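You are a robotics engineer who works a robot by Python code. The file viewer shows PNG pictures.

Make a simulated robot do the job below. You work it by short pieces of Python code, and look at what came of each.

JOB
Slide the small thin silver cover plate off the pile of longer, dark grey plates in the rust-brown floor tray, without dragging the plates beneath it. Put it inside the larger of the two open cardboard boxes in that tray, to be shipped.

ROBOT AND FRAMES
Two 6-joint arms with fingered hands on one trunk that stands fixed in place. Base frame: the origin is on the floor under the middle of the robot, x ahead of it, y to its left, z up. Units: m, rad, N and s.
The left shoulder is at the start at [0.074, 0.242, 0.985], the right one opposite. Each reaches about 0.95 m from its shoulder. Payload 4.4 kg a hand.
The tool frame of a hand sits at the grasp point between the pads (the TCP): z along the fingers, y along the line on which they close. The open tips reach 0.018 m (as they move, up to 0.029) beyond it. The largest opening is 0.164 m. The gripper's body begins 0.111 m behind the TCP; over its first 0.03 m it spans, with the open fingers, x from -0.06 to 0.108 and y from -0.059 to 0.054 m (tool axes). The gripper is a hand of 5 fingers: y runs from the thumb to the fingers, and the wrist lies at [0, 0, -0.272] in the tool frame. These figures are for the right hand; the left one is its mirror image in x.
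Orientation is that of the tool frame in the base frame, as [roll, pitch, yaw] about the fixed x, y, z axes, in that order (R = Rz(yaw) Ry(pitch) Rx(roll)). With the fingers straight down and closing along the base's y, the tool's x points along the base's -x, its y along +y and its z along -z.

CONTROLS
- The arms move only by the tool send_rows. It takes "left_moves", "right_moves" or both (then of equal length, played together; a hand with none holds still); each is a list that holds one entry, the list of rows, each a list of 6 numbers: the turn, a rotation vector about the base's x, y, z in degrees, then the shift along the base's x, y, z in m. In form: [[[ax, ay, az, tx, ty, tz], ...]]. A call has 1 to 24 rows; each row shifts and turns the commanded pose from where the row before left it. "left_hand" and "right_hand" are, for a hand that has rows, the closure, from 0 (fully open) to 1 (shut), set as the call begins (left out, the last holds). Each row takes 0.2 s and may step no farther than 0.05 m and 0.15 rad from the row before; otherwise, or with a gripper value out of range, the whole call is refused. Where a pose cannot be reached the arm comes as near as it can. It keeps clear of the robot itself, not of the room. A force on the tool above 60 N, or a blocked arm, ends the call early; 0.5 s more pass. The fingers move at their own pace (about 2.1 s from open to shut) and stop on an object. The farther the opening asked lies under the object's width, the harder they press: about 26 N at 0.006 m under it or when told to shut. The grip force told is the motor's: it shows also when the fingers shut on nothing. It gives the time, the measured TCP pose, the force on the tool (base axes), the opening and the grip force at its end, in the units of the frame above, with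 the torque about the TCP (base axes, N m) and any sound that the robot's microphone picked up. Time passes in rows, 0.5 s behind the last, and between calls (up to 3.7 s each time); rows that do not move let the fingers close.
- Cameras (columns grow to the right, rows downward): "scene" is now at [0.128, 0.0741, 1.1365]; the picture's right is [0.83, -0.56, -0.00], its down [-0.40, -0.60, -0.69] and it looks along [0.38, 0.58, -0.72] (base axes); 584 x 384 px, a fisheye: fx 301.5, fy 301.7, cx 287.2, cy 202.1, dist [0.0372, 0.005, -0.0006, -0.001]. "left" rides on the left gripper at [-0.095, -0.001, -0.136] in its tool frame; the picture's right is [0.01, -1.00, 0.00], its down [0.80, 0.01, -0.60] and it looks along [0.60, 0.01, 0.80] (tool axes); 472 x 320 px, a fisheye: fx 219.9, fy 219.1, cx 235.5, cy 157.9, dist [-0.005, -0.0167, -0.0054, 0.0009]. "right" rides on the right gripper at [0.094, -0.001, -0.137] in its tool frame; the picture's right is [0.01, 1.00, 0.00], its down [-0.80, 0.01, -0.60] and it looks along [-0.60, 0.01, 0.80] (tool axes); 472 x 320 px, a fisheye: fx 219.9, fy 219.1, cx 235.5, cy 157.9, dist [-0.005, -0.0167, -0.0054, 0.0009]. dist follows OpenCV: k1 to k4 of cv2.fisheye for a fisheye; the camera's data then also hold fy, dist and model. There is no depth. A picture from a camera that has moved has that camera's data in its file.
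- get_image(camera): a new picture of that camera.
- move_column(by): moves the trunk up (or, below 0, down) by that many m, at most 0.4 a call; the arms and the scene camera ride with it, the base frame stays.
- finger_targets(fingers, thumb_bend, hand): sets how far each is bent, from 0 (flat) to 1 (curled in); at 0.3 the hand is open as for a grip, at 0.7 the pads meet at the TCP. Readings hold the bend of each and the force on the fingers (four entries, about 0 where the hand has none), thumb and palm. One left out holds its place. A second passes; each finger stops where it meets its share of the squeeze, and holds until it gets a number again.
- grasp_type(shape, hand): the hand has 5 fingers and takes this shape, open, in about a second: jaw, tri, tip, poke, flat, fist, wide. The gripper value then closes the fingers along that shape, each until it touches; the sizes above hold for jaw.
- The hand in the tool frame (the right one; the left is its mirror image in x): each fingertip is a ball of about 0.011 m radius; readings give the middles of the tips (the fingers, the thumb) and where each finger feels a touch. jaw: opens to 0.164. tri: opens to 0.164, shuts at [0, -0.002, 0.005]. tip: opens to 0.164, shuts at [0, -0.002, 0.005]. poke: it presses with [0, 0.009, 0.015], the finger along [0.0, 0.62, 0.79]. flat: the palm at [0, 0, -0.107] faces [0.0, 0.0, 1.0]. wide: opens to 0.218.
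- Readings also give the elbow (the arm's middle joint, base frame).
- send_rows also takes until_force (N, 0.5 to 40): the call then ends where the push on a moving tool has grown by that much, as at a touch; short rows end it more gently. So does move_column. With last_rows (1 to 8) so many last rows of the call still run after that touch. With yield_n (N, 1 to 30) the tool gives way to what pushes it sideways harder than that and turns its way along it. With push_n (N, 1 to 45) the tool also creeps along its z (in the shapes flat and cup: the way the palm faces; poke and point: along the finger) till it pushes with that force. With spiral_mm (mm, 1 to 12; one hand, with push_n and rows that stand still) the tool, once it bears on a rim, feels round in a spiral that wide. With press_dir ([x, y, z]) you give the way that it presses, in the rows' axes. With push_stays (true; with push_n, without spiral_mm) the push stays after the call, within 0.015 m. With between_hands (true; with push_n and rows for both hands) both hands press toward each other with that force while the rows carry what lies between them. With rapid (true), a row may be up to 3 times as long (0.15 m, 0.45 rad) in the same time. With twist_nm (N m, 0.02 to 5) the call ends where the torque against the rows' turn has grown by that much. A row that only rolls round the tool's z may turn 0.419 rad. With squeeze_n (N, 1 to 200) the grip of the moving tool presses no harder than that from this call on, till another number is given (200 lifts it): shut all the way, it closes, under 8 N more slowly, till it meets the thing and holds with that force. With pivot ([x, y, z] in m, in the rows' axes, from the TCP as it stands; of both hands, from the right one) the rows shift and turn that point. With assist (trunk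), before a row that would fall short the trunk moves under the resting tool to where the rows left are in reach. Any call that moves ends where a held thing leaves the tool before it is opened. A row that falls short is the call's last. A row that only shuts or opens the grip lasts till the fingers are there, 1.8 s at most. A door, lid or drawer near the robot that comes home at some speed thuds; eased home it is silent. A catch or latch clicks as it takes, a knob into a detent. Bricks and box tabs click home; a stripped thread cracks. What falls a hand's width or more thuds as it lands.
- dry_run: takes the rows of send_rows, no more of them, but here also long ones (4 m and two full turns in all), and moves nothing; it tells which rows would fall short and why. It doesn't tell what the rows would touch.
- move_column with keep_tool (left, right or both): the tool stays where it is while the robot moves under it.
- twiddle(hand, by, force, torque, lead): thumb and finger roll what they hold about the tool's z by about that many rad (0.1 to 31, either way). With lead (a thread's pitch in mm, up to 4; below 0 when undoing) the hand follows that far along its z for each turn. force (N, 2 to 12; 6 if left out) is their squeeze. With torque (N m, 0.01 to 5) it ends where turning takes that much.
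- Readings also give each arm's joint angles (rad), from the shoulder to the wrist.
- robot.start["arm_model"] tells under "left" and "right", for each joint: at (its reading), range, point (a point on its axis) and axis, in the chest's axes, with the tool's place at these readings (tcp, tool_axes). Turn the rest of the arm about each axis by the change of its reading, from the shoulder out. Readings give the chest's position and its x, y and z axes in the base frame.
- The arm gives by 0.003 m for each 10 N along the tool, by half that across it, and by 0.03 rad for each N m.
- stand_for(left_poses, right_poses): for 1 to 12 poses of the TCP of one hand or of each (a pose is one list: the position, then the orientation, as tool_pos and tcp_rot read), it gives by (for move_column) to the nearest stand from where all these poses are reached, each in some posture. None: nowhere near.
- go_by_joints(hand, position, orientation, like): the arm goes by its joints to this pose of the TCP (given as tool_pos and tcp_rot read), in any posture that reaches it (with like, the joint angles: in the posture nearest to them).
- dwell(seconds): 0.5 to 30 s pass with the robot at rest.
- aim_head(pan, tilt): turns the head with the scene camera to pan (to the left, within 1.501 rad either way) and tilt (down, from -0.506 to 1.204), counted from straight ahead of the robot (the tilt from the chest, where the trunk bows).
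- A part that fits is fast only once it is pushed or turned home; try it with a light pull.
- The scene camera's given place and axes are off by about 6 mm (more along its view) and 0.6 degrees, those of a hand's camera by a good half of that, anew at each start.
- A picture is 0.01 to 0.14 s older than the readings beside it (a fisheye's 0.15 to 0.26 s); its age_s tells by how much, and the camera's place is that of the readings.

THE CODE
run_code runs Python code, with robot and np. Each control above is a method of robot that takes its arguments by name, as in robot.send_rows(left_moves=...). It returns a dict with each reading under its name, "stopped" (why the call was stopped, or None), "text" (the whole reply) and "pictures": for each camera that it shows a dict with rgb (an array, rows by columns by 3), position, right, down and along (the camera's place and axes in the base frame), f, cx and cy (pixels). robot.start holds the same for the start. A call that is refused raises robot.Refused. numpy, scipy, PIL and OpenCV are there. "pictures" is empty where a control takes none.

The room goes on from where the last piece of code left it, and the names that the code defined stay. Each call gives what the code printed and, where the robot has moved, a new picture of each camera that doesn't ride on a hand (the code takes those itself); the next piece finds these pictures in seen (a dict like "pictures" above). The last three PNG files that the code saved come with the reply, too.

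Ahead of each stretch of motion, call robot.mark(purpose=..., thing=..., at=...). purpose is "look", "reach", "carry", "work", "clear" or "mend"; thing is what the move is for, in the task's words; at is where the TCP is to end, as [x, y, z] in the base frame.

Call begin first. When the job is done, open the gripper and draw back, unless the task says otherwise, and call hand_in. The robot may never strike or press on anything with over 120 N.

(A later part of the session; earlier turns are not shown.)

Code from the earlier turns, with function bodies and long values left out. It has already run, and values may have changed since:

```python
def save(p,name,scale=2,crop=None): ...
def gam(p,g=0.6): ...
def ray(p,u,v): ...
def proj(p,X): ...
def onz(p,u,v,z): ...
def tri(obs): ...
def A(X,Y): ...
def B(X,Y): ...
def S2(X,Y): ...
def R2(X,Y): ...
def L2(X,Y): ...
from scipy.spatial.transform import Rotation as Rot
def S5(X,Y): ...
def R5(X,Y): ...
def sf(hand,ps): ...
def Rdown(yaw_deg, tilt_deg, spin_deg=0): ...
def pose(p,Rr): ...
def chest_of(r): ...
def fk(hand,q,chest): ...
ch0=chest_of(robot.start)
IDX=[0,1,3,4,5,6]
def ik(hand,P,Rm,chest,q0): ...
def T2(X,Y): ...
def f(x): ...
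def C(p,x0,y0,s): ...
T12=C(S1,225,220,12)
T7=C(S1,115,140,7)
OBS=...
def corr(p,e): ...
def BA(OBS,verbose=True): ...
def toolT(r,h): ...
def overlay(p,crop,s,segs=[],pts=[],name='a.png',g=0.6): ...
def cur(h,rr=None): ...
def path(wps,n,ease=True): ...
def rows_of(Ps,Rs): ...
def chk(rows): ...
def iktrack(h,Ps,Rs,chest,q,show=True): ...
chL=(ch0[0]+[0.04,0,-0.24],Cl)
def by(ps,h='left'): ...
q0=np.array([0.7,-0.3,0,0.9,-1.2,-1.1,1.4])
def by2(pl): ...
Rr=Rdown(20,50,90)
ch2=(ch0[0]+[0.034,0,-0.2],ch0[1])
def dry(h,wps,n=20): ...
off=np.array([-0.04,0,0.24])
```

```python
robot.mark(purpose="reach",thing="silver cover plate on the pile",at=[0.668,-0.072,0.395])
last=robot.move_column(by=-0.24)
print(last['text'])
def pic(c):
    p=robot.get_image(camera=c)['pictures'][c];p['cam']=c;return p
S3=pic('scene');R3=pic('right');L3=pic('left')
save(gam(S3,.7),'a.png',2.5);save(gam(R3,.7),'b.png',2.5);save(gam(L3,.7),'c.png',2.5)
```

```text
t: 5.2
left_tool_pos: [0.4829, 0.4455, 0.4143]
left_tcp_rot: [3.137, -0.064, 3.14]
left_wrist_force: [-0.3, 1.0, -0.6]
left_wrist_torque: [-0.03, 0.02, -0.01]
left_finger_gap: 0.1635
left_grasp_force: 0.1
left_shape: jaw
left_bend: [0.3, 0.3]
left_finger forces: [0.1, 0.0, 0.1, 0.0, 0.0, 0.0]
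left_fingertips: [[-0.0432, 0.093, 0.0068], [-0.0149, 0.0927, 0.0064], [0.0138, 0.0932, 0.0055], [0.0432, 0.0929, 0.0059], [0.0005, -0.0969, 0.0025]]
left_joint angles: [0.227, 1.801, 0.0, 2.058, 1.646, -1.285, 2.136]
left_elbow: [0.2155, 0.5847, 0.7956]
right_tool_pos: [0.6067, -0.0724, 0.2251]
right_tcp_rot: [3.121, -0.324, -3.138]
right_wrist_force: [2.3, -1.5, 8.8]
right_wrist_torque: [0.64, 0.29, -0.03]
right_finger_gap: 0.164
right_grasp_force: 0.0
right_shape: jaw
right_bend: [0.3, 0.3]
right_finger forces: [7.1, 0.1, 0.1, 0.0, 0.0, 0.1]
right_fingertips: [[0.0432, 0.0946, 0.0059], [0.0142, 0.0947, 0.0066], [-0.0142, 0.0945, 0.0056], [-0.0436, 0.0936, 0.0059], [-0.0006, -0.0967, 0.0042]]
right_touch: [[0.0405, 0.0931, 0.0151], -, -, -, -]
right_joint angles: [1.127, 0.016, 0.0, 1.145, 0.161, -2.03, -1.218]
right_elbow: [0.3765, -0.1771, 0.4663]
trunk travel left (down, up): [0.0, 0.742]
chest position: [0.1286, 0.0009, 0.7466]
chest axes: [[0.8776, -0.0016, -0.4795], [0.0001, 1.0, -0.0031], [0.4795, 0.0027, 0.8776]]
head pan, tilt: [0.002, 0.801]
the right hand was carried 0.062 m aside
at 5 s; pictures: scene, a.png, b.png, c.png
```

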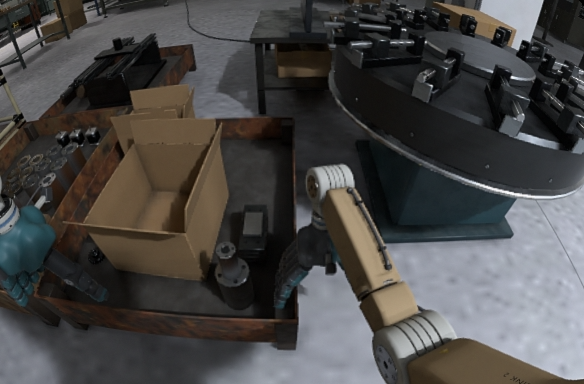

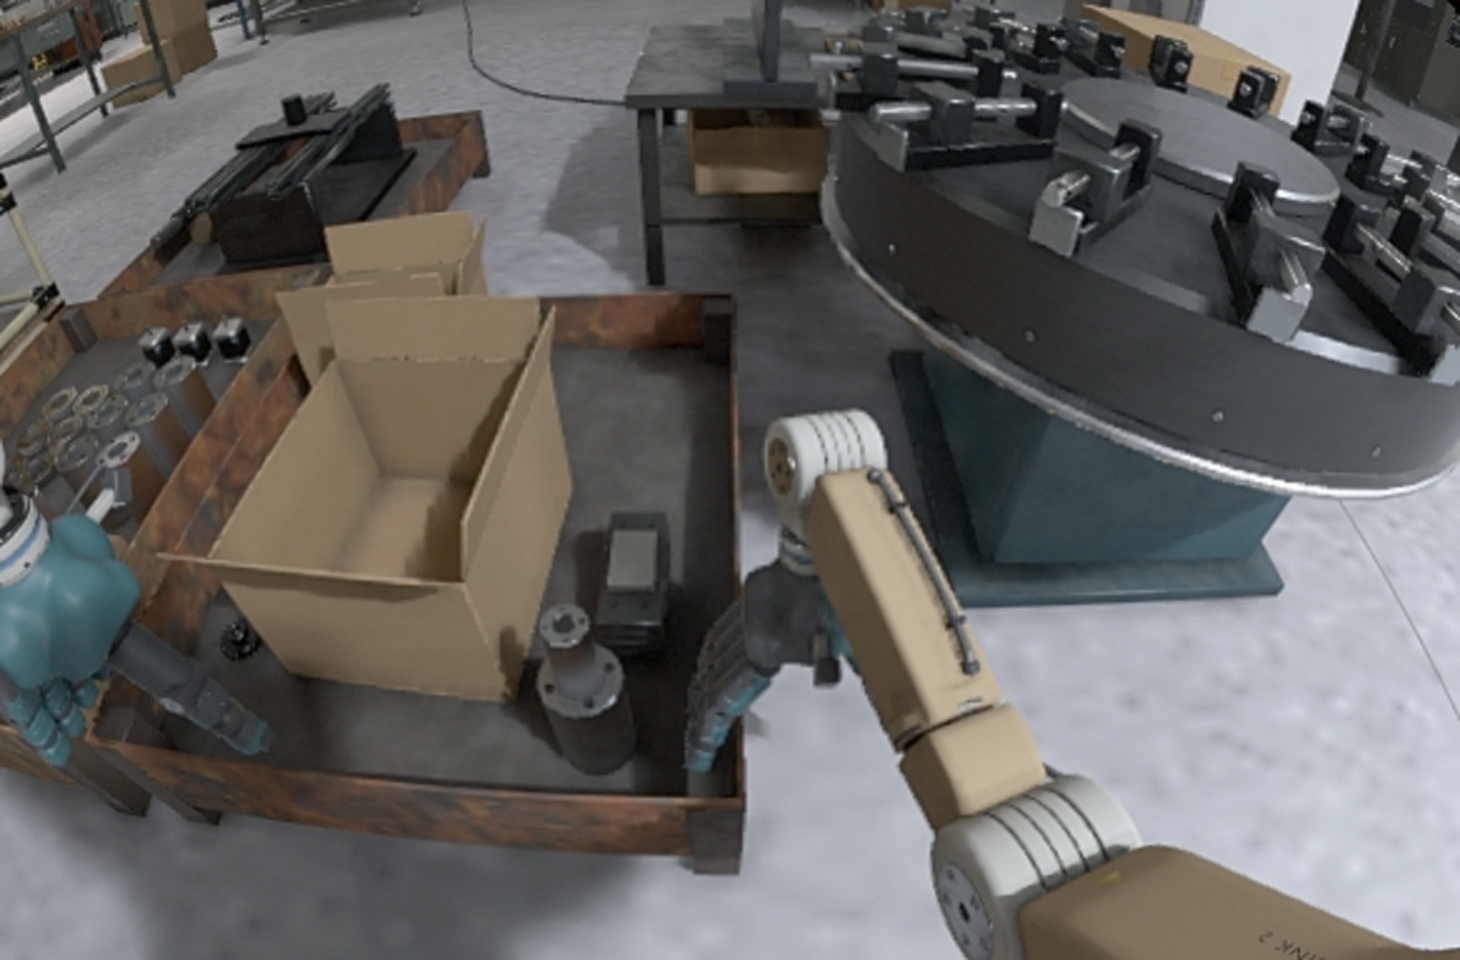

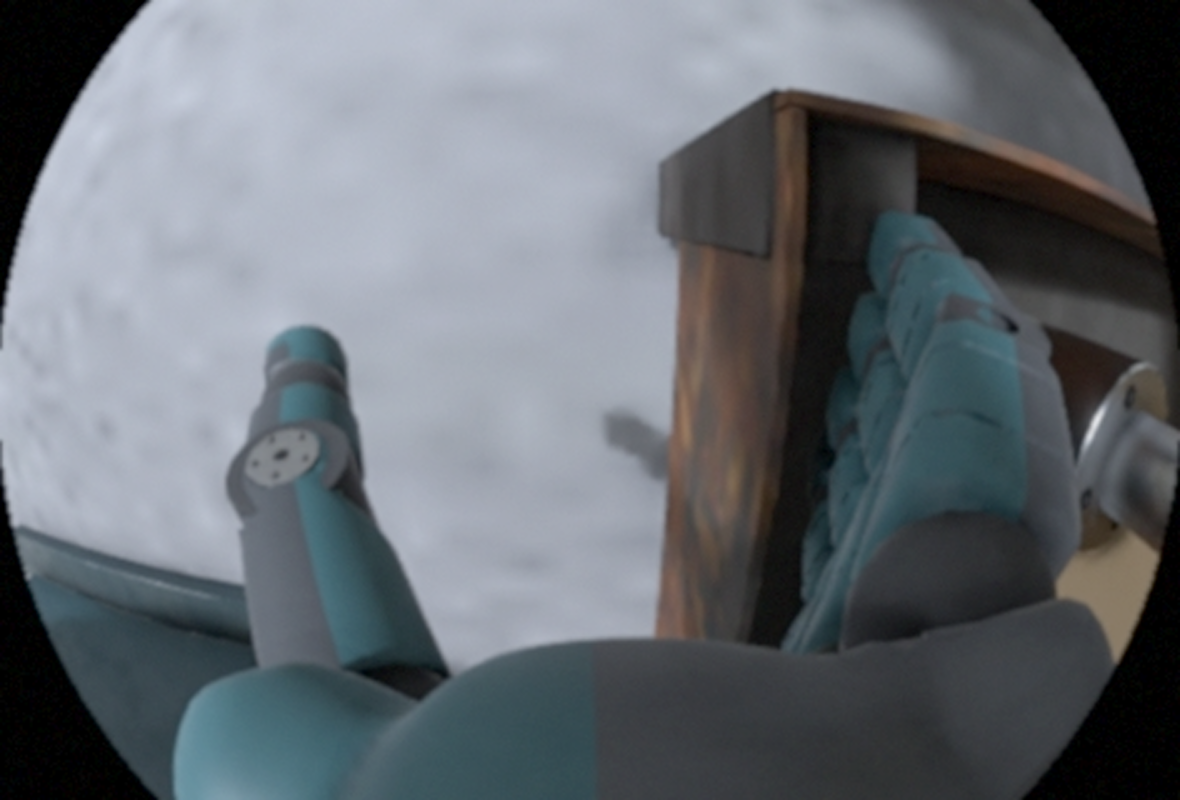

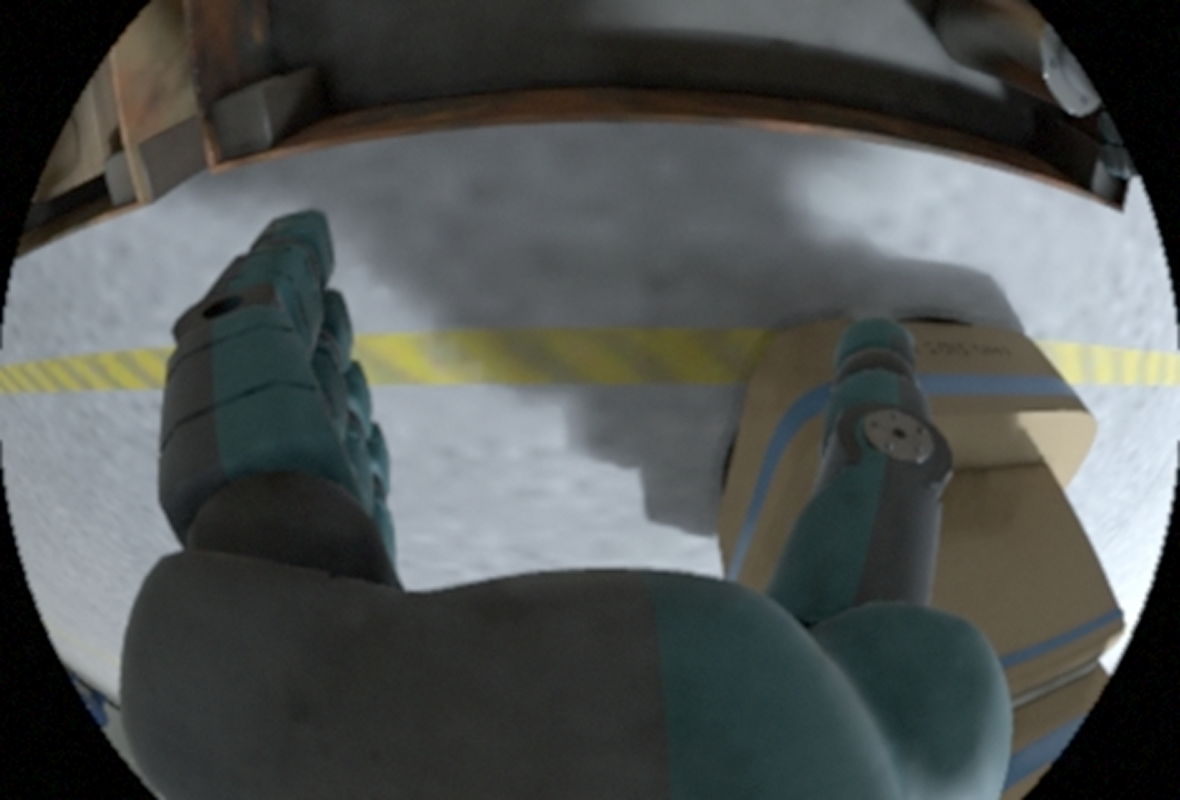

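```python
chL=chest_of(last)
P,T=toolT(last,'right');print('touch',P+T@[0.0405,0.0931,0.0151], 'tip',P+T@[0.0432,0.0946,0.0059])
for h in ('left','right'):
    p,Tm,pts,_=fk(h,last[h+'_joint angles'],chL);print(p,pts[1],pts[3],pts[5])
save(gam(S3),'a.png',12,(205,195,285,315))
save(gam(S3),'b.png',7,(55,110,235,290))
```

```text
touch [0.5638 0.0208 0.2255] tip [0.5641 0.0221 0.2351]
[0.4771 0.441  0.4216] [0.144  0.24   0.7391] [0.2174 0.5819 0.7997] [0.4927 0.4393 0.6931]
[ 0.6029 -0.076   0.231 ] [ 0.1615 -0.2411  0.7421] [ 0.3763 -0.1815  0.466 ] [ 0.6879 -0.0821  0.4893]
at 5 s; pictures: a.png, b.png
```

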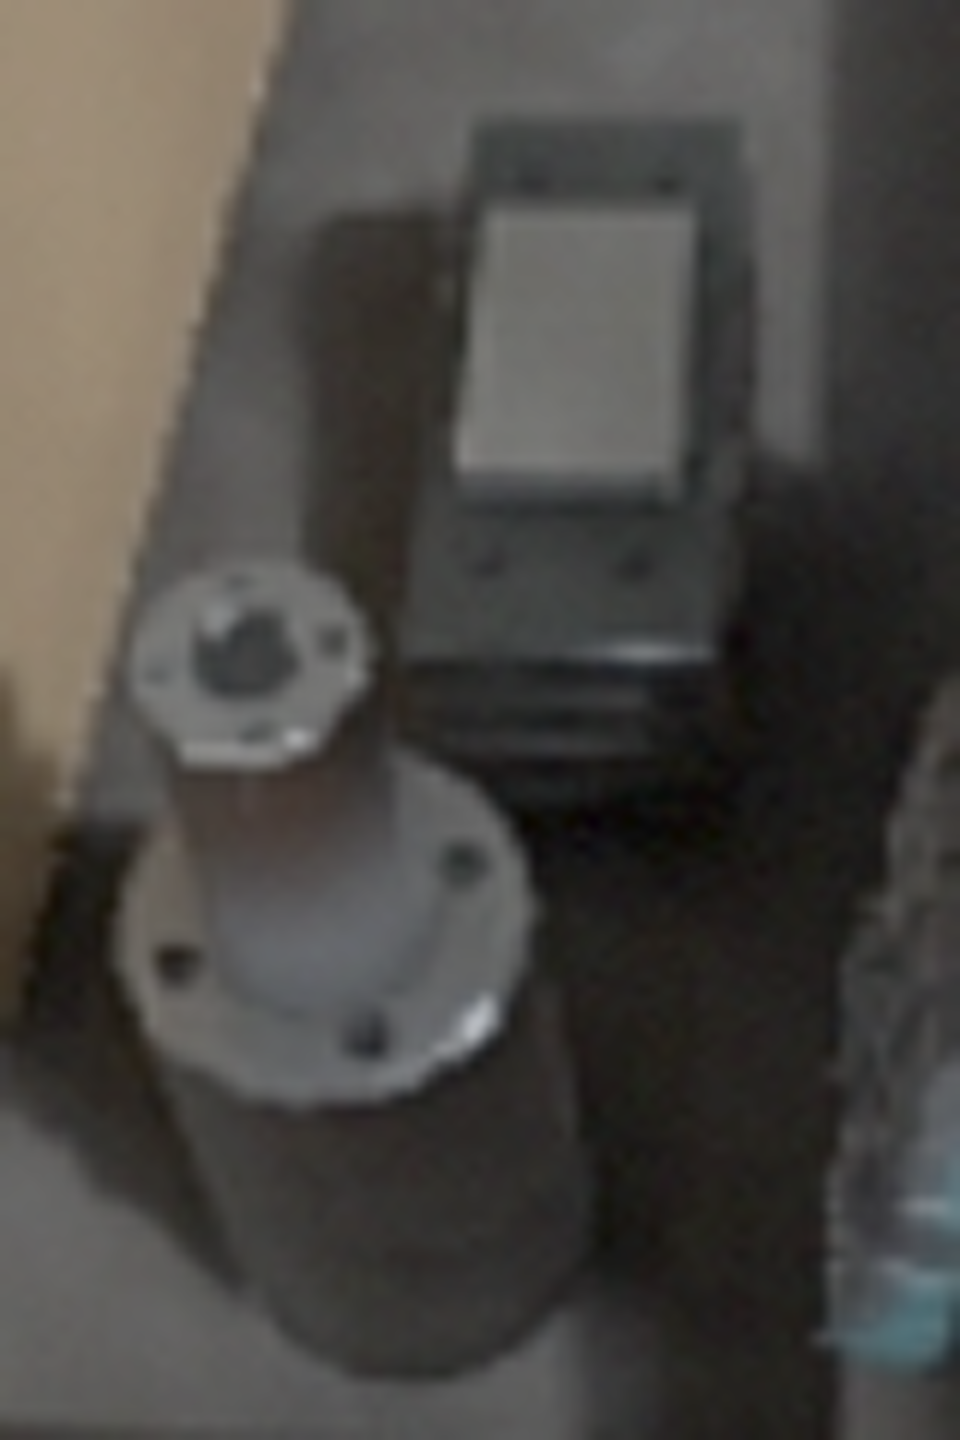

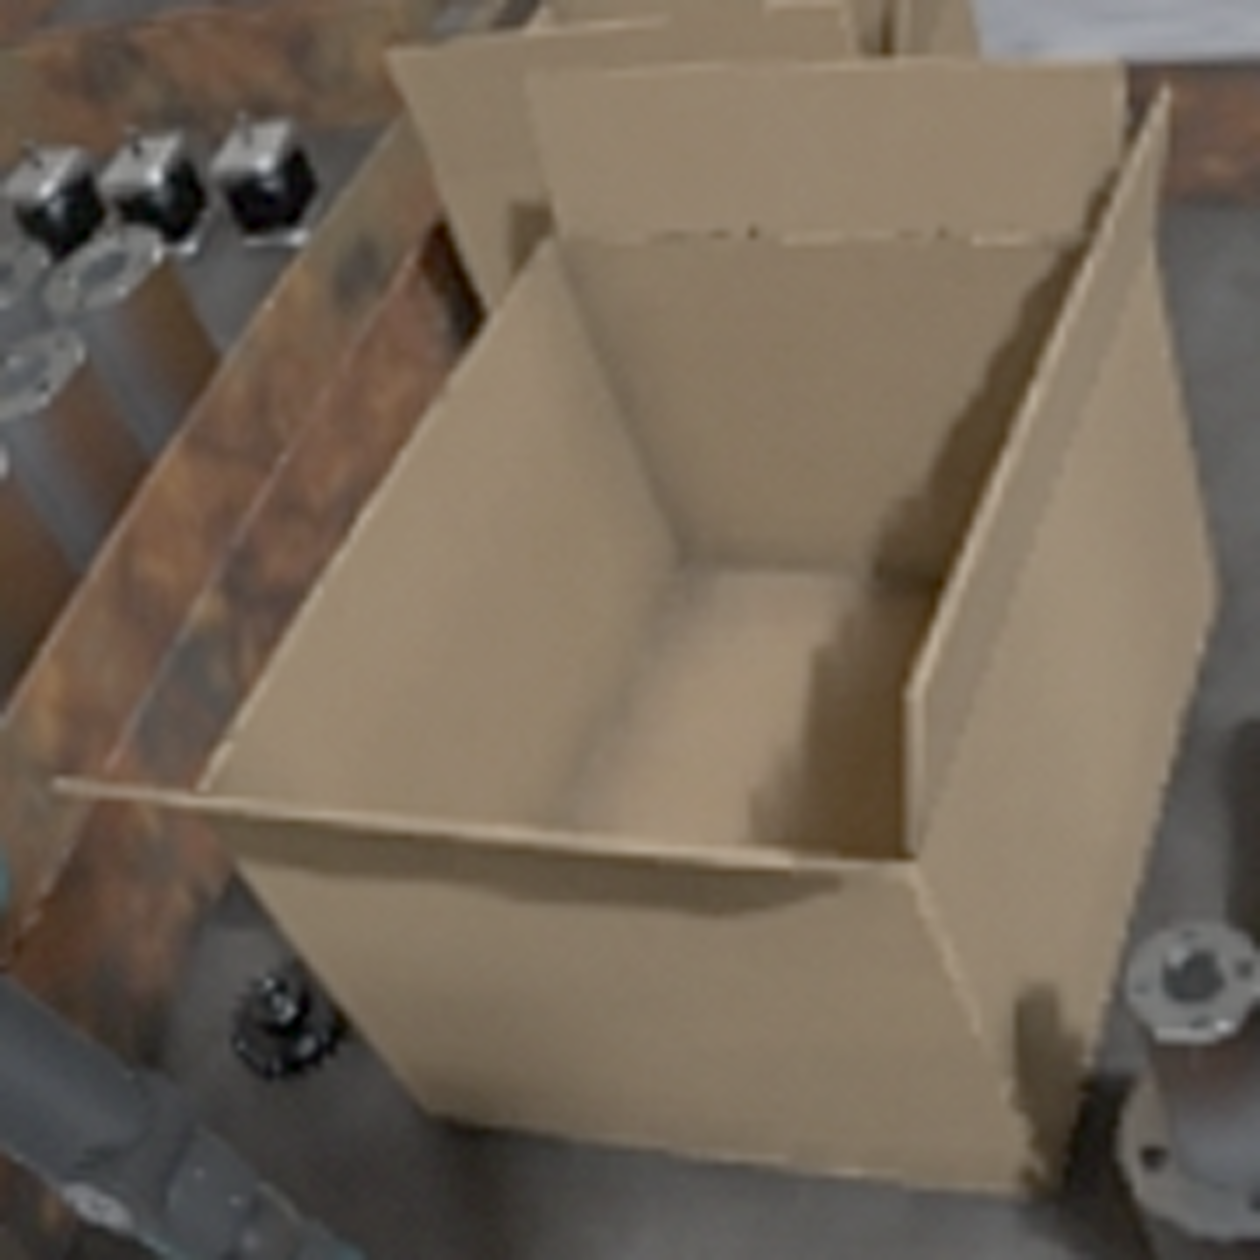

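```python
U=C(S3,205,195,12);V=C(S3,55,110,7)
OBS['near_r']=[U(683,475),A(565,450),T12(525,392),B(362,712)]
OBS['near_l']=[U(453,470),A(480,357),T12(357,390),B(530,720)]
for n,o in dict(far_l=U(483,203),far_r=U(697,203),pile_nl=U(400,655),pile_nr=U(717,655),pile_fl=U(474,120),pile_fr=U(741,118),cyl_top=U(246,657),hole_n=U(363,1037),hole_r=U(460,862),flapN_l=V(55,783),flapN_r=V(915,872),flapR_n=V(914,695),rim_nl=V(200,792),bot_nr=V(1035,1195),tray_nr=(S3,(744+.5)/2.5-.5,(802+.5)/2.5-.5)).items(): OBS[n].append(o)
OBS['tray_nr'].append(C(R3,0,0,2.5)(779,91));OBS['tray_nr'].append(C(L3,0,0,2.5)(1122,208))
OBS['hole_n'].append(C(R3,0,0,2.5)(1130,398));OBS['hole_r'].append(C(R3,0,0,2.5)(1087,498))
OBS.update(flapR_f=[V(1168,87),T7(858,183),S5(823,497)],rim_fl=[V(553,237),T7(347,265),S5(485,303)],in_fl=[V(683,560),T7(435,510),S5(418,480)],bot_nl=[V(430,1113),T7(265,972),S5(120,640)],bot_fr=[V(1216,600),T7(880,570),S5(648,712)],flapF_r=[V(1122,62),T7(820,157),S5(808,460)],
 tray_nl=[S2(712,555),L2(352,120),C(L3,0,0,2.5)(212,170),C(S3,0,0,2.5)(88,738),T2(225,752)])
E,X=BA(OBS)
```

```text
scene [ 0.0023  0.0005  0.013  -0.0124 -0.007   0.0002]
left [-0.0007  0.0031 -0.0042 -0.0012 -0.0025  0.0041]
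right [-0.0002  0.0003  0.005   0.0007  0.0037 -0.001 ]
near_r [0.7702 0.0751 0.22  ] [0.3, 0.5, 0.4, 0.2]
near_l [0.7656 0.1251 0.2284] [0.5, 0.4, 0.3, 0.1]
far_l [0.8449 0.1262 0.2261] [0.2, 0.1, 0.1, 0.2]
far_r [0.8478 0.0755 0.2229] [0.5, 0.2, 0.3, 0.2]
pile_nr [0.7284 0.0654 0.2095] [0.2, 0.1, 0.4, 0.1]
pile_nl [0.7323 0.1369 0.2028] [0.1, 0.5, 0.3]
pile_fr [0.8805 0.0677 0.2183] [0.2, 0.1, 0.2, 0.2]
pile_fl [0.8741 0.1318 0.2247] [0.1, 0.1, 0.4, 0.2]
pile_bot_nr [0.731  0.0679 0.1307] [0.1, 0.1, 0.1]
cyl_top [0.6251 0.132  0.3585] [0.1, 0.4, 0.4, 0.3, 0.2]
hole_n [0.5988 0.1203 0.2711] [0.2, 0.9, 0.1, 0.5, 0.2]
hole_r [0.6364 0.1054 0.2722] [0.1, 0.5, 0.3, 0.4, 0.2]
tray_nr [ 0.5216 -0.0187  0.2312] [1.5, 0.3, 0.3, 0.3, 0.1, 0.8]
post [0.5686 0.0324 0.2239] [0.1, 0.6, 0.9, 0.5]
flapN_r [0.6251 0.2202 0.4138] [0.9, 8.3, 1.6, 7.8]
flapN_l [0.6392 0.5203 0.4194] [0.4, 0.2, 3.6, 0.5]
rim_nl [0.6897 0.5263 0.3493] [2.7, 0.0, 0.3, 1.2]
rim_nr [0.6709 0.2318 0.354 ] [0.6, 4.3]
flapR_n [0.6702 0.2102 0.4336] [0.1, 0.8, 0.3]
bot_nr [0.6898 0.2455 0.0973] [1.8, 0.5, 0.4, 2.7]
flapR_f [1.007  0.1911 0.4244] [0.4, 0.2, 0.3]
rim_fl [1.0263 0.5041 0.3504] [0.5, 0.6, 0.3]
in_fl [1.0124 0.4965 0.152 ] [0.3, 1.0, 0.5]
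bot_nl [0.6896 0.5297 0.1332] [0.3, 0.5, 0.3]
bot_fr [0.9916 0.2083 0.1425] [0.2, 2.3, 1.6]
flapF_r [1.0361 0.2173 0.4189] [0.1, 0.5, 0.2]
tray_nl [0.5234 0.705  0.2322] [0.3, 0.5, 0.8, 0.5, 0.8]
at 5 s; pictures: none, as the robot has not moved
```

```python
def tipyz(c):  # finger/thumb tip (y,z) for closure c
    yf=0.093-0.082*c; yt=-0.096+0.082*c
    zf=-0.064+np.sqrt(0.082**2-(yf-0.052)**2); zt=-0.068+np.sqrt(0.082**2-(yt+0.055)**2)
    return yf,zf,yt,zt
def hand_pts(h,c):
    yf,zf,yt,zt=tipyz(c);out=[]
    for x in (-0.043,-0.014,0.014,0.043):
        k=np.array([x,0.052+0.3*(yf-0.052)+0.004,-0.05]);a=np.array([x,yf,zf]);b=np.array([x,0.042,-0.105])
        for s in np.linspace(0,1,6): out.append((a+(k-a)*s,0.011+0.003*s,'fing'));out.append((k+(b-k)*s,0.014,'fing'))
    k=np.array([0,-0.055+0.4*(yt+0.055),-0.05]);a=np.array([0,yt,zt]);b=np.array([0,-0.04,-0.11])
    for s in np.linspace(0,1,6): out.append((a+(k-a)*s,0.011+0.005*s,'thumb'));out.append((k+(b-k)*s,0.018,'thumb'))
    for x in np.linspace(-0.054,0.054,7):
        for y in np.linspace(-0.049,0.044,7):
            for z in (-0.117,-0.14,-0.163): out.append((np.array([x,y,z]),0.010,'body'))
    sg=-1 if h=='left' else 1
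    for x in (0.075,0.095): out.append((np.array([sg*x,0,-0.138]),0.02,'cam'))
    for z in (-0.19,-0.22): out.append((np.array([0,0,z]),0.036,'wrist'))
    out.append((np.array([0,0,-0.272]),0.06,'wrist'))
    return np.array([o[0] for o in out]),np.array([o[1] for o in out]),[o[2] for o in out]
def dbox(Pp,lo,hi):
    d=np.maximum(np.array(lo)-Pp,Pp-np.array(hi));return np.linalg.norm(np.maximum(d,0),axis=1)+np.minimum(d.max(1),0)
def dcyl(Pp,c,r,z0,z1):
    d=np.stack([np.hypot(Pp[:,0]-c[0],Pp[:,1]-c[1])-r,np.maximum(z0-Pp[:,2],Pp[:,2]-z1)],1);return np.linalg.norm(np.maximum(d,0),axis=1)+np.minimum(d.max(1),0)
def dquad(Pp,o,a,b):
    o,a,b=map(np.array,(o,a,b));a=a-o;b=b-o
    G=np.array([[a@a,a@b],[a@b,b@b]]);st=np.clip(np.linalg.solve(G,np.stack([(Pp-o)@a,(Pp-o)@b])).T,0,1)
    return np.linalg.norm(Pp-o-st[:,:1]*a-st[:,1:]*b,axis=1)-0.003
G=dict(cyl=(0.625,0.132),pile=([0.730,0.066,0.13],[0.877,0.134,0.214]),
  nr=np.array([0.675,0.232,0.352]),nl=np.array([0.692,0.528,0.352]),fr=np.array([1.010,0.212,0.352]),fl=np.array([1.027,0.506,0.352]),floor=0.136)
def obst(Pp):
    nr,nl,fr,fl=G['nr'],G['nl'],G['fr'],G['fl'];dn=np.array([0,0,G['floor']-0.352])
    return dict(cyl_top=dcyl(Pp,G['cyl'],0.023,0.13,0.359),cyl_low=dcyl(Pp,G['cyl'],0.043,0.13,0.273),pile=dbox(Pp,*G['pile']),
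     wallR=dbox(Pp,[0.52,-0.02,0.1],[1.33,-0.008,0.231]),wallN=dbox(Pp,[0.52,-0.02,0.1],[0.534,0.7,0.231]),post=dbox(Pp,[0.52,-0.02,0],[0.572,0.033,0.2255]),
     boxN=dquad(Pp,nr,nl,nr+dn),boxR=dquad(Pp,nr,fr,nr+dn),boxL=dquad(Pp,nl,fl,nl+dn),boxF=dquad(Pp,fr,fl,fr+dn),boxfloor=dquad(Pp,nr+dn,nl+dn,fr+dn),
     flapN=dquad(Pp,nr,nl,nr+[-0.052,0,0.072]),flapR=dquad(Pp,nr,fr,nr+[-0.003,-0.022,0.082]),table=dcyl(Pp,(1.21,-0.635),0.56,0.43,0.75))
def clear(h,Pt,Rt,c,q=None,top=3,skip=()):
    pts,rad,nm=hand_pts(h,c);W=Pt+Rt.apply(pts)
    if q is not None:
        jp=fk(h,q,chL)[2];ex=[jp[3]+(jp[5]-jp[3])*s for s in np.linspace(0,0.9,12)]
        W=np.vstack([W,ex]);rad=np.r_[rad,np.linspace(0.055,0.042,12)];nm=nm+['forearm']*12
    res=[]
    for k,d in obst(W).items():
        if k in skip: continue
        i=np.argmin(d-rad);res.append((round(float((d-rad)[i]),3),k,nm[i]))
    return sorted(res)[:top]
def review(h,Ps,Rs,c,q=None,**kw):
    q=np.array(last[h+'_joint angles']) if q is None else q
    cs=np.broadcast_to(c,len(Ps))
    for i in range(len(Ps)):
        q,e=ik(h,Ps[i]+OFF[h],Rs[i].as_matrix(),chL,q);print(i,np.round(Ps[i],3),np.round(q[IDX],2),round(e,3),clear(h,Ps[i],Rs[i],cs[i],q,**kw))
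    return q
OFF={h:fk(h,last[h+'_joint angles'],chL)[0]-np.array(last[h+'_tool_pos']) for h in ('left','right')}
def Rl(fwd,lat,yaw=0):
    # default hand, tilted forward by fwd, tool z leaning toward +y by lat, then yawed
    return Rot.from_euler('z',yaw,degrees=True)*Rot.from_euler('x',lat,degrees=True)*Rot.from_euler('y',-fwd,degrees=True)*Rot.from_euler('xyz',[np.pi,0,np.pi])
PR,RR=path([cur('right'),(np.array([0.665,-0.085,0.265]),Rdown(10,2,0)),(np.array([0.73,-0.10,0.32]),Rdown(65,27,0))],14)
review('right',PR,RR,0.0,top=2)
PL,RL=path([cur('left'),(np.array([0.60,0.39,0.50]),Rl(22,0)),(np.array([0.73,0.21,0.51]),Rl(32,4)),(np.array([0.79,0.12,0.44]),Rl(27,8)),(np.array([0.81,0.115,0.32]),Rl(20,9))],22)
review('left',PL,RL,np.clip(np.arange(23)*0.09,0,0.8),top=2)
rowsL=rows_of(PL,RL);rowsR=rows_of(PR,RR)+[[0.]*6]*8
print(chk(rowsL),chk(rowsR))
print(robot.dry_run(left_moves=[rowsL],right_moves=[rowsR])['text'])
```

```text
0 [ 0.607 -0.072  0.225] [ 1.14  0.02  1.1   0.17 -2.01 -1.22] 0.006 [(-0.003, 'post', 'fing'), (0.003, 'wallR', 'fing')]
1 [ 0.615 -0.074  0.231] [ 1.13  0.02  1.15  0.14 -2.01 -1.24] 0.005 [(0.001, 'post', 'fing'), (0.006, 'wallR', 'fing')]
2 [ 0.627 -0.077  0.238] [ 1.12  0.01  1.22  0.11 -2.01 -1.28] 0.001 [(0.007, 'post', 'fing'), (0.01, 'wallR', 'fing')]
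3 [ 0.641 -0.08   0.248] [ 1.1   0.01  1.3   0.07 -1.99 -1.34] 0.0 [(0.013, 'wallR', 'fing'), (0.018, 'post', 'fing')]
4 [ 0.657 -0.083  0.259] [ 1.07  0.    1.38  0.02 -1.95 -1.4 ] 0.0 [(0.015, 'wallR', 'fing'), (0.03, 'post', 'fing')]
5 [ 0.669 -0.086  0.268] [ 1.04  0.01  1.46  0.01 -1.91 -1.49] 0.0 [(0.018, 'wallR', 'fing'), (0.039, 'post', 'fing')]
6 [ 0.682 -0.089  0.278] [ 1.04  0.04  1.48  0.08 -1.89 -1.6 ] 0.0 [(0.027, 'wallR', 'fing'), (0.048, 'post', 'fing')]
7 [ 0.694 -0.092  0.287] [ 1.04  0.08  1.5   0.16 -1.86 -1.72] 0.0 [(0.036, 'wallR', 'fing'), (0.057, 'post', 'fing')]
8 [ 0.705 -0.094  0.296] [ 1.04  0.13  1.51  0.25 -1.82 -1.83] 0.0 [(0.046, 'wallR', 'fing'), (0.067, 'post', 'fing')]
9 [ 0.715 -0.096  0.304] [ 1.04  0.17  1.52  0.34 -1.79 -1.95] 0.0 [(0.056, 'wallR', 'fing'), (0.077, 'post', 'fing')]
10 [ 0.722 -0.098  0.31 ] [ 1.04  0.21  1.51  0.43 -1.75 -2.05] 0.0 [(0.065, 'wallR', 'fing'), (0.086, 'post', 'fing')]
11 [ 0.726 -0.099  0.314] [ 1.04  0.25  1.51  0.5  -1.72 -2.15] 0.0 [(0.07, 'wallR', 'fing'), (0.08, 'table', 'wrist')]
12 [ 0.729 -0.1    0.317] [ 1.04  0.27  1.5   0.57 -1.7  -2.23] 0.0 [(0.071, 'table', 'wrist'), (0.075, 'wallR', 'fing')]
13 [ 0.73  -0.1    0.319] [ 1.04  0.29  1.49  0.62 -1.68 -2.3 ] 0.0 [(0.064, 'table', 'wrist'), (0.078, 'wallR', 'fing')]
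14 [ 0.73 -0.1   0.32] [ 1.04  0.3   1.49  0.65 -1.67 -2.35] 0.0 [(0.06, 'table', 'wrist'), (0.08, 'wallR', 'fing')]
0 [0.483 0.446 0.414] [ 0.26  1.76  2.05  1.63 -1.34  2.14] 0.0 [(0.097, 'flapN', 'fing'), (0.161, 'boxL', 'fing')]
1 [0.493 0.443 0.424] [ 0.21  1.87  2.06  1.69 -1.21  2.14] 0.0 [(0.089, 'flapN', 'fing'), (0.153, 'boxL', 'fing')]
2 [0.506 0.439 0.436] [ 0.21  1.93  2.06  1.71 -1.15  2.14] 0.002 [(0.076, 'flapN', 'fing'), (0.145, 'boxN', 'fing')]
3 [0.522 0.434 0.451] [ 0.25  1.93  2.07  1.7  -1.14  2.17] 0.004 [(0.06, 'flapN', 'fing'), (0.137, 'boxN', 'fing')]
4 [0.541 0.426 0.467] [ 0.3   1.93  2.08  1.67 -1.13  2.21] 0.005 [(0.047, 'flapN', 'fing'), (0.133, 'boxN', 'fing')]
5 [0.561 0.415 0.483] [ 0.35  1.93  2.1   1.62 -1.1   2.26] 0.004 [(0.045, 'flapN', 'fing'), (0.133, 'boxN', 'fing')]
6 [0.583 0.402 0.495] [ 0.38  1.93  2.14  1.56 -1.06  2.33] 0.001 [(0.053, 'flapN', 'fing'), (0.137, 'boxN', 'fing')]
7 [0.606 0.386 0.501] [ 0.58  1.61  2.17  1.34 -1.34  2.36] 0.0 [(0.052, 'flapN', 'fing'), (0.137, 'boxN', 'fing')]
8 [0.628 0.363 0.503] [ 0.76  1.3   2.16  1.15 -1.65  2.31] 0.0 [(0.046, 'flapN', 'fing'), (0.122, 'flapR', 'thumb')]
9 [0.651 0.334 0.506] [ 0.89  1.05  2.14  0.96 -1.86  2.25] 0.0 [(0.038, 'flapN', 'fing'), (0.099, 'flapR', 'thumb')]
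10 [0.674 0.299 0.508] [ 0.99  0.82  2.12  0.74 -2.    2.16] 0.0 [(0.04, 'flapN', 'fing'), (0.073, 'flapR', 'thumb')]
11 [0.696 0.264 0.509] [ 1.03  0.67  2.09  0.57 -2.01  2.07] 0.012 [(0.052, 'flapN', 'fing'), (0.056, 'flapR', 'thumb')]
12 [0.717 0.229 0.51 ] [ 1.07  0.5   2.04  0.36 -2.01  1.96] 0.018 [(0.052, 'flapR', 'thumb'), (0.069, 'flapN', 'fing')]
13 [0.737 0.199 0.509] [ 1.13  0.33  1.96  0.14 -2.01  1.85] 0.016 [(0.033, 'flapR', 'fing'), (0.086, 'flapN', 'fing')]
14 [0.758 0.166 0.494] [ 1.2   0.19  1.83 -0.04 -2.01  1.78] 0.005 [(0.017, 'flapR', 'fing'), (0.099, 'flapN', 'fing')]
15 [0.775 0.137 0.471] [ 1.24  0.11  1.71 -0.14 -1.95  1.76] 0.0 [(0.024, 'flapR', 'fing'), (0.093, 'boxR', 'fing')]
16 [0.788 0.121 0.446] [ 1.25  0.06  1.6  -0.19 -1.88  1.77] 0.0 [(0.033, 'flapR', 'fing'), (0.085, 'boxR', 'fing')]
17 [0.795 0.118 0.423] [ 1.25  0.06  1.52 -0.19 -1.84  1.78] 0.0 [(0.03, 'flapR', 'fing'), (0.074, 'boxR', 'fing')]
18 [0.801 0.117 0.399] [ 1.25  0.06  1.44 -0.18 -1.79  1.79] 0.0 [(0.028, 'flapR', 'fing'), (0.067, 'boxR', 'fing')]
19 [0.806 0.116 0.375] [ 1.25  0.05  1.37 -0.18 -1.74  1.8 ] 0.0 [(0.029, 'flapR', 'fing'), (0.062, 'boxR', 'fing')]
20 [0.808 0.115 0.353] [ 1.25  0.05  1.3  -0.18 -1.7   1.82] 0.0 [(0.031, 'flapR', 'fing'), (0.058, 'boxR', 'fing')]
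21 [0.81  0.115 0.334] [ 1.25  0.05  1.25 -0.18 -1.66  1.83] 0.0 [(0.036, 'flapR', 'fing'), (0.055, 'boxR', 'fing')]
22 [0.81  0.115 0.32 ] [ 1.25  0.05  1.21 -0.18 -1.63  1.83] 0.0 [(0.04, 'flapR', 'fing'), (0.053, 'boxR', 'fing')]
(22, np.float64(0.0421), np.float64(0.088)) (22, np.float64(0.0188), np.float64(0.141))
left hand would fall short: row 3, 11, 12, 13, 14, 15 (row 3: the arm can't take that pose from this posture; short by 0.021 m and 0.052 rad; another posture of the arm reaches the last pose; with assist the robot looks for a place from which the rows are in reach)
left fingertips at the last pose, as now bent (base frame): [[0.85, 0.205, 0.345], [0.823, 0.207, 0.335], [0.797, 0.208, 0.325], [0.769, 0.21, 0.315], [0.809, 0.02, 0.304]]
right fingertips at the last pose, as now bent (base frame): [[0.628, -0.092, 0.289], [0.639, -0.068, 0.302], [0.65, -0.046, 0.315], [0.661, -0.023, 0.329], [0.815, -0.14, 0.314]]
at 5 s; pictures: scene
```

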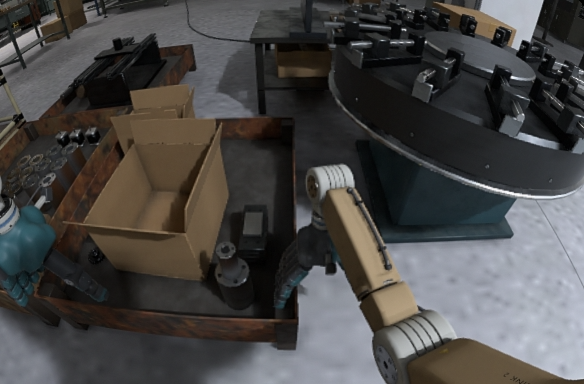

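```python
def trial(wps,n=23,show=False):
    Ps,Rs=path([cur('left')]+wps,n)
    if show: review('left',Ps,Rs,np.clip(np.arange(n+1)*0.08,0,0.8),top=2)
    rows=rows_of(Ps,Rs);print(chk(rows),robot.dry_run(left_moves=[rows])['text'].split('\n')[0]);return Ps,Rs
end=(np.array([0.815,0.113,0.32]),Rl(20,9))
PL,RL=trial([(np.array([0.61,0.42,0.49]),Rl(17,0)),(np.array([0.73,0.33,0.525]),Rl(34,0)),(np.array([0.80,0.18,0.525]),Rl(40,4)),(np.array([0.815,0.11,0.44]),Rl(29,8)),end],show=True)
```

```text
0 [0.483 0.446 0.414] [ 0.26  1.76  2.05  1.63 -1.34  2.14] 0.0 [(0.097, 'flapN', 'fing'), (0.161, 'boxL', 'fing')]
1 [0.494 0.445 0.422] [ 0.26  1.8   2.05  1.65 -1.29  2.14] 0.0 [(0.087, 'flapN', 'fing'), (0.152, 'boxL', 'fing')]
2 [0.509 0.444 0.433] [ 0.27  1.83  2.04  1.66 -1.25  2.14] 0.0 [(0.073, 'flapN', 'fing'), (0.141, 'boxN', 'fing')]
3 [0.527 0.442 0.445] [ 0.31  1.82  2.04  1.65 -1.25  2.14] 0.0 [(0.055, 'flapN', 'fing'), (0.131, 'boxN', 'fing')]
4 [0.548 0.438 0.459] [ 0.39  1.77  2.03  1.59 -1.29  2.16] 0.0 [(0.037, 'flapN', 'fing'), (0.122, 'boxN', 'fing')]
5 [0.572 0.431 0.472] [ 0.48  1.69  2.03  1.52 -1.35  2.18] 0.0 [(0.03, 'flapN', 'fing'), (0.118, 'boxN', 'fing')]
6 [0.599 0.424 0.485] [ 0.57  1.6   2.03  1.43 -1.41  2.2 ] 0.0 [(0.038, 'flapN', 'fing'), (0.121, 'boxN', 'fing')]
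7 [0.627 0.413 0.497] [ 0.68  1.47  2.02  1.32 -1.5   2.2 ] 0.0 [(0.04, 'flapN', 'fing'), (0.125, 'boxN', 'fing')]
8 [0.659 0.395 0.508] [ 0.8   1.31  2.    1.18 -1.61  2.19] 0.0 [(0.038, 'flapN', 'fing'), (0.123, 'boxN', 'fing')]
9 [0.691 0.37  0.518] [ 0.9   1.15  1.99  1.02 -1.7   2.16] 0.0 [(0.052, 'flapN', 'fing'), (0.12, 'boxN', 'fing')]
10 [0.72  0.341 0.524] [ 0.97  0.99  1.99  0.85 -1.75  2.13] 0.0 [(0.075, 'flapN', 'fing'), (0.118, 'flapR', 'thumb')]
11 [0.744 0.31  0.525] [ 1.04  0.82  1.97  0.66 -1.81  2.07] 0.0 [(0.095, 'flapN', 'fing'), (0.097, 'flapR', 'thumb')]
12 [0.765 0.271 0.525] [ 1.11  0.63  1.94  0.46 -1.87  1.98] 0.0 [(0.076, 'flapR', 'thumb'), (0.114, 'flapN', 'fing')]
13 [0.783 0.23  0.525] [ 1.16  0.46  1.89  0.26 -1.88  1.9 ] 0.0 [(0.063, 'flapR', 'fing'), (0.126, 'boxR', 'fing')]
14 [0.796 0.193 0.525] [ 1.2   0.32  1.85  0.09 -1.87  1.83] 0.0 [(0.044, 'flapR', 'fing'), (0.123, 'boxR', 'fing')]
15 [0.804 0.162 0.519] [ 1.25  0.21  1.77 -0.03 -1.87  1.79] 0.0 [(0.037, 'flapR', 'fing'), (0.122, 'boxR', 'fing')]
16 [0.811 0.131 0.49 ] [ 1.28  0.12  1.65 -0.13 -1.84  1.78] 0.0 [(0.033, 'flapR', 'fing'), (0.109, 'boxR', 'fing')]
17 [0.815 0.113 0.455] [ 1.29  0.06  1.54 -0.19 -1.8   1.78] 0.0 [(0.041, 'flapR', 'fing'), (0.095, 'boxR', 'fing')]
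18 [0.815 0.11  0.426] [ 1.28  0.05  1.46 -0.2  -1.77  1.79] 0.0 [(0.037, 'flapR', 'fing'), (0.081, 'boxR', 'fing')]
19 [0.815 0.11  0.399] [ 1.27  0.05  1.4  -0.19 -1.74  1.8 ] 0.0 [(0.034, 'flapR', 'fing'), (0.072, 'boxR', 'fing')]
20 [0.815 0.111 0.375] [ 1.27  0.05  1.34 -0.19 -1.71  1.81] 0.0 [(0.034, 'flapR', 'fing'), (0.067, 'boxR', 'fing')]
21 [0.815 0.111 0.353] [ 1.27  0.05  1.28 -0.18 -1.67  1.82] 0.0 [(0.035, 'flapR', 'fing'), (0.062, 'boxR', 'fing')]
22 [0.815 0.112 0.334] [ 1.27  0.05  1.22 -0.18 -1.64  1.83] 0.0 [(0.039, 'flapR', 'fing'), (0.058, 'boxR', 'fing')]
23 [0.815 0.113 0.32 ] [ 1.27  0.05  1.18 -0.17 -1.62  1.84] 0.0 [(0.042, 'flapR', 'fing'), (0.054, 'boxR', 'fing')]
(23, np.float64(0.0449), np.float64(0.078)) every row is in reach
at 5 s; pictures: scene
```

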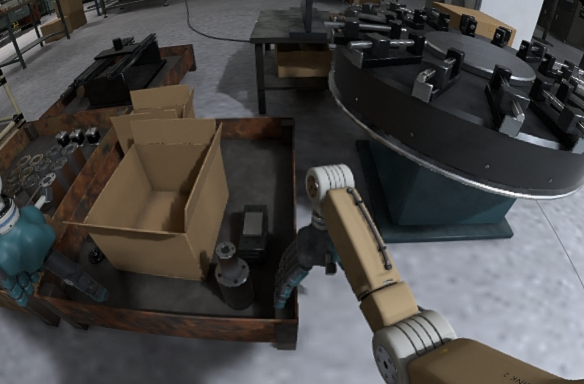

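```python
PR,RR=path([cur('right'),(np.array([0.660,-0.088,0.268]),Rdown(8,2,0)),(np.array([0.705,-0.11,0.32]),Rdown(62,27,0))],14)
rowsR=rows_of(PR,RR);print(chk(rowsR))
d=robot.dry_run(right_moves=[rowsR])['text'];print(d)
if 'every row' in d:
    robot.mark(purpose="mend",thing="right hand, off the tray's corner post",at=[0.705,-0.11,0.32])
    last=robot.send_rows(right_moves=[rowsR]);print(last['text'])
    R4=pic('right');S4=pic('scene');save(gam(R4),'a.png',2.5)
```

```text
(14, np.float64(0.0184), np.float64(0.138))
every row is in reach
right fingertips at the last pose, as now bent (base frame): [[0.604, -0.097, 0.289], [0.616, -0.074, 0.303], [0.628, -0.052, 0.316], [0.64, -0.029, 0.329], [0.788, -0.155, 0.314]]
t: 9.1
left_tool_pos: [0.4815, 0.4454, 0.4131]
left_tcp_rot: [3.138, -0.068, 3.139]
left_wrist_force: [0.6, 0.5, -0.2]
left_wrist_torque: [-0.01, 0.0, -0.03]
left_finger_gap: 0.1635
left_grasp_force: 0.0
left_shape: jaw
left_bend: [0.3, 0.3]
left_finger forces: [0.0, 0.0, 0.0, 0.1, 0.0, 0.0]
left_fingertips: [[-0.0432, 0.093, 0.0068], [-0.0149, 0.0927, 0.0064], [0.0138, 0.0932, 0.0055], [0.0432, 0.0929, 0.0059], [0.0005, -0.0969, 0.0025]]
left_joint angles: [0.232, 1.791, 0.0, 2.054, 1.642, -1.295, 2.135]
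left_elbow: [0.2168, 0.5856, 0.7938]
right_tool_pos: [0.7035, -0.11, 0.3167]
right_tcp_rot: [-3.122, 0.477, -2.064]
right_wrist_force: [-0.5, 0.3, -0.2]
right_wrist_torque: [0.03, 0.0, -0.01]
right_finger_gap: 0.1641
right_grasp_force: 0.0
right_shape: jaw
right_bend: [0.3, 0.3]
right_finger forces: [0.0, 0.1, 0.0, 0.0, 0.1, 0.0]
right_fingertips: [[0.0432, 0.0946, 0.0059], [0.0142, 0.0947, 0.0066], [-0.0142, 0.0945, 0.0056], [-0.0436, 0.0936, 0.0059], [-0.0006, -0.0967, 0.0042]]
right_joint angles: [0.927, 0.304, 0.0, 1.656, 0.621, -1.674, -2.262]
right_elbow: [0.3427, -0.2961, 0.4379]
right joints allow a turn about the tool's z of: [5.236, -0.698]
trunk travel left (down, up): [0.0, 0.742]
chest position: [0.1296, 0.0009, 0.7465]
chest axes: [[0.8772, -0.0011, -0.4801], [0.0, 1.0, -0.0022], [0.4801, 0.0019, 0.8772]]
head pan, tilt: [0.002, 0.801]
at 9 s; pictures: scene, a.png
```

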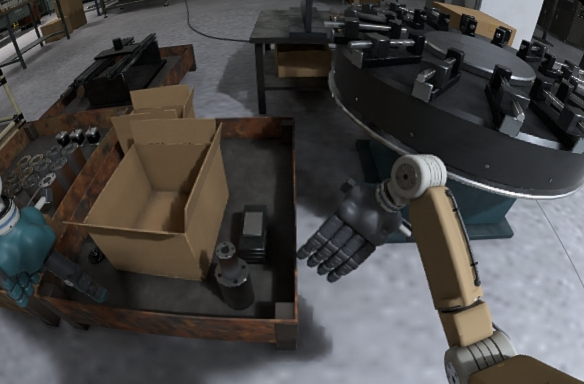

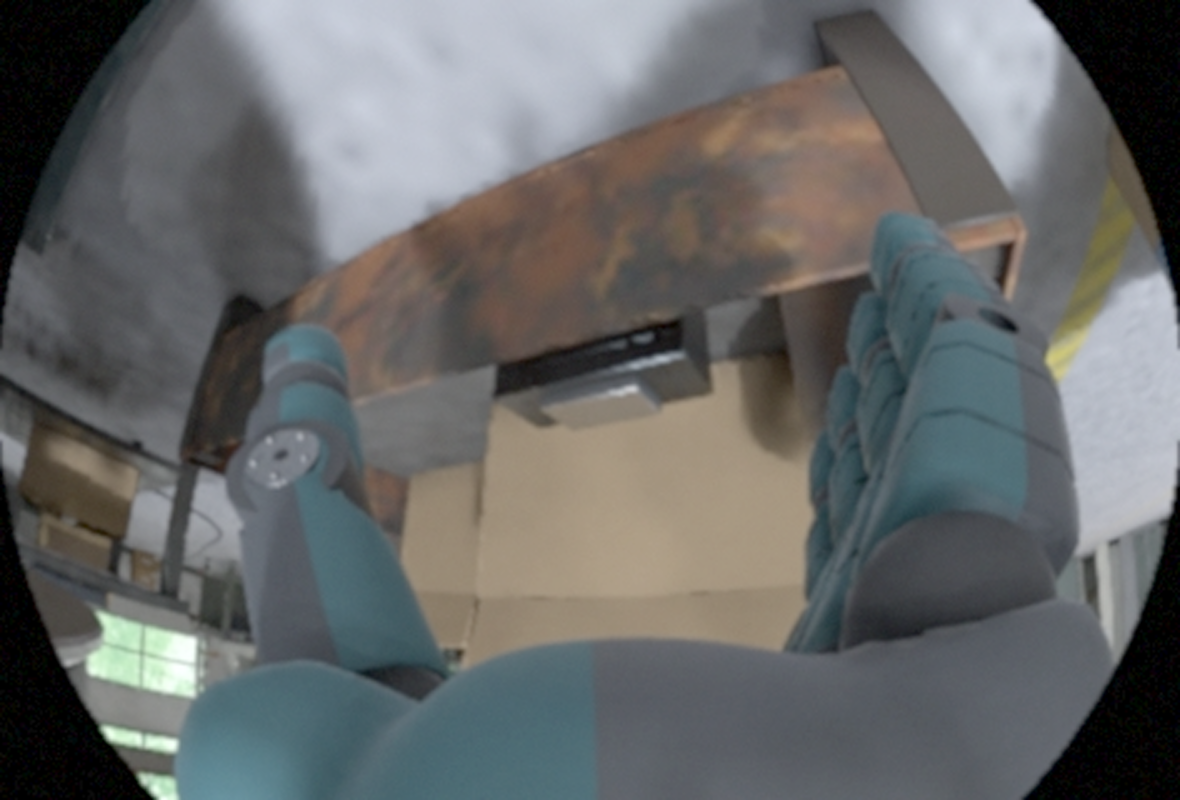

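```python
def pica(c,n=6):
    ps=[pic(c) for i in range(n)];p=dict(ps[-1]);p['rgb']=np.mean([x['rgb'].astype(float) for x in ps],0).round().astype(np.uint8);return p
R4=pica('right');S4=pica('scene')
save(gam(R4,.7),'a.png',12,(190,110,295,185))
save(gam(S4),'b.png',16,(228,200,278,270))
```

```text
at 9 s; pictures: a.png, b.png
```

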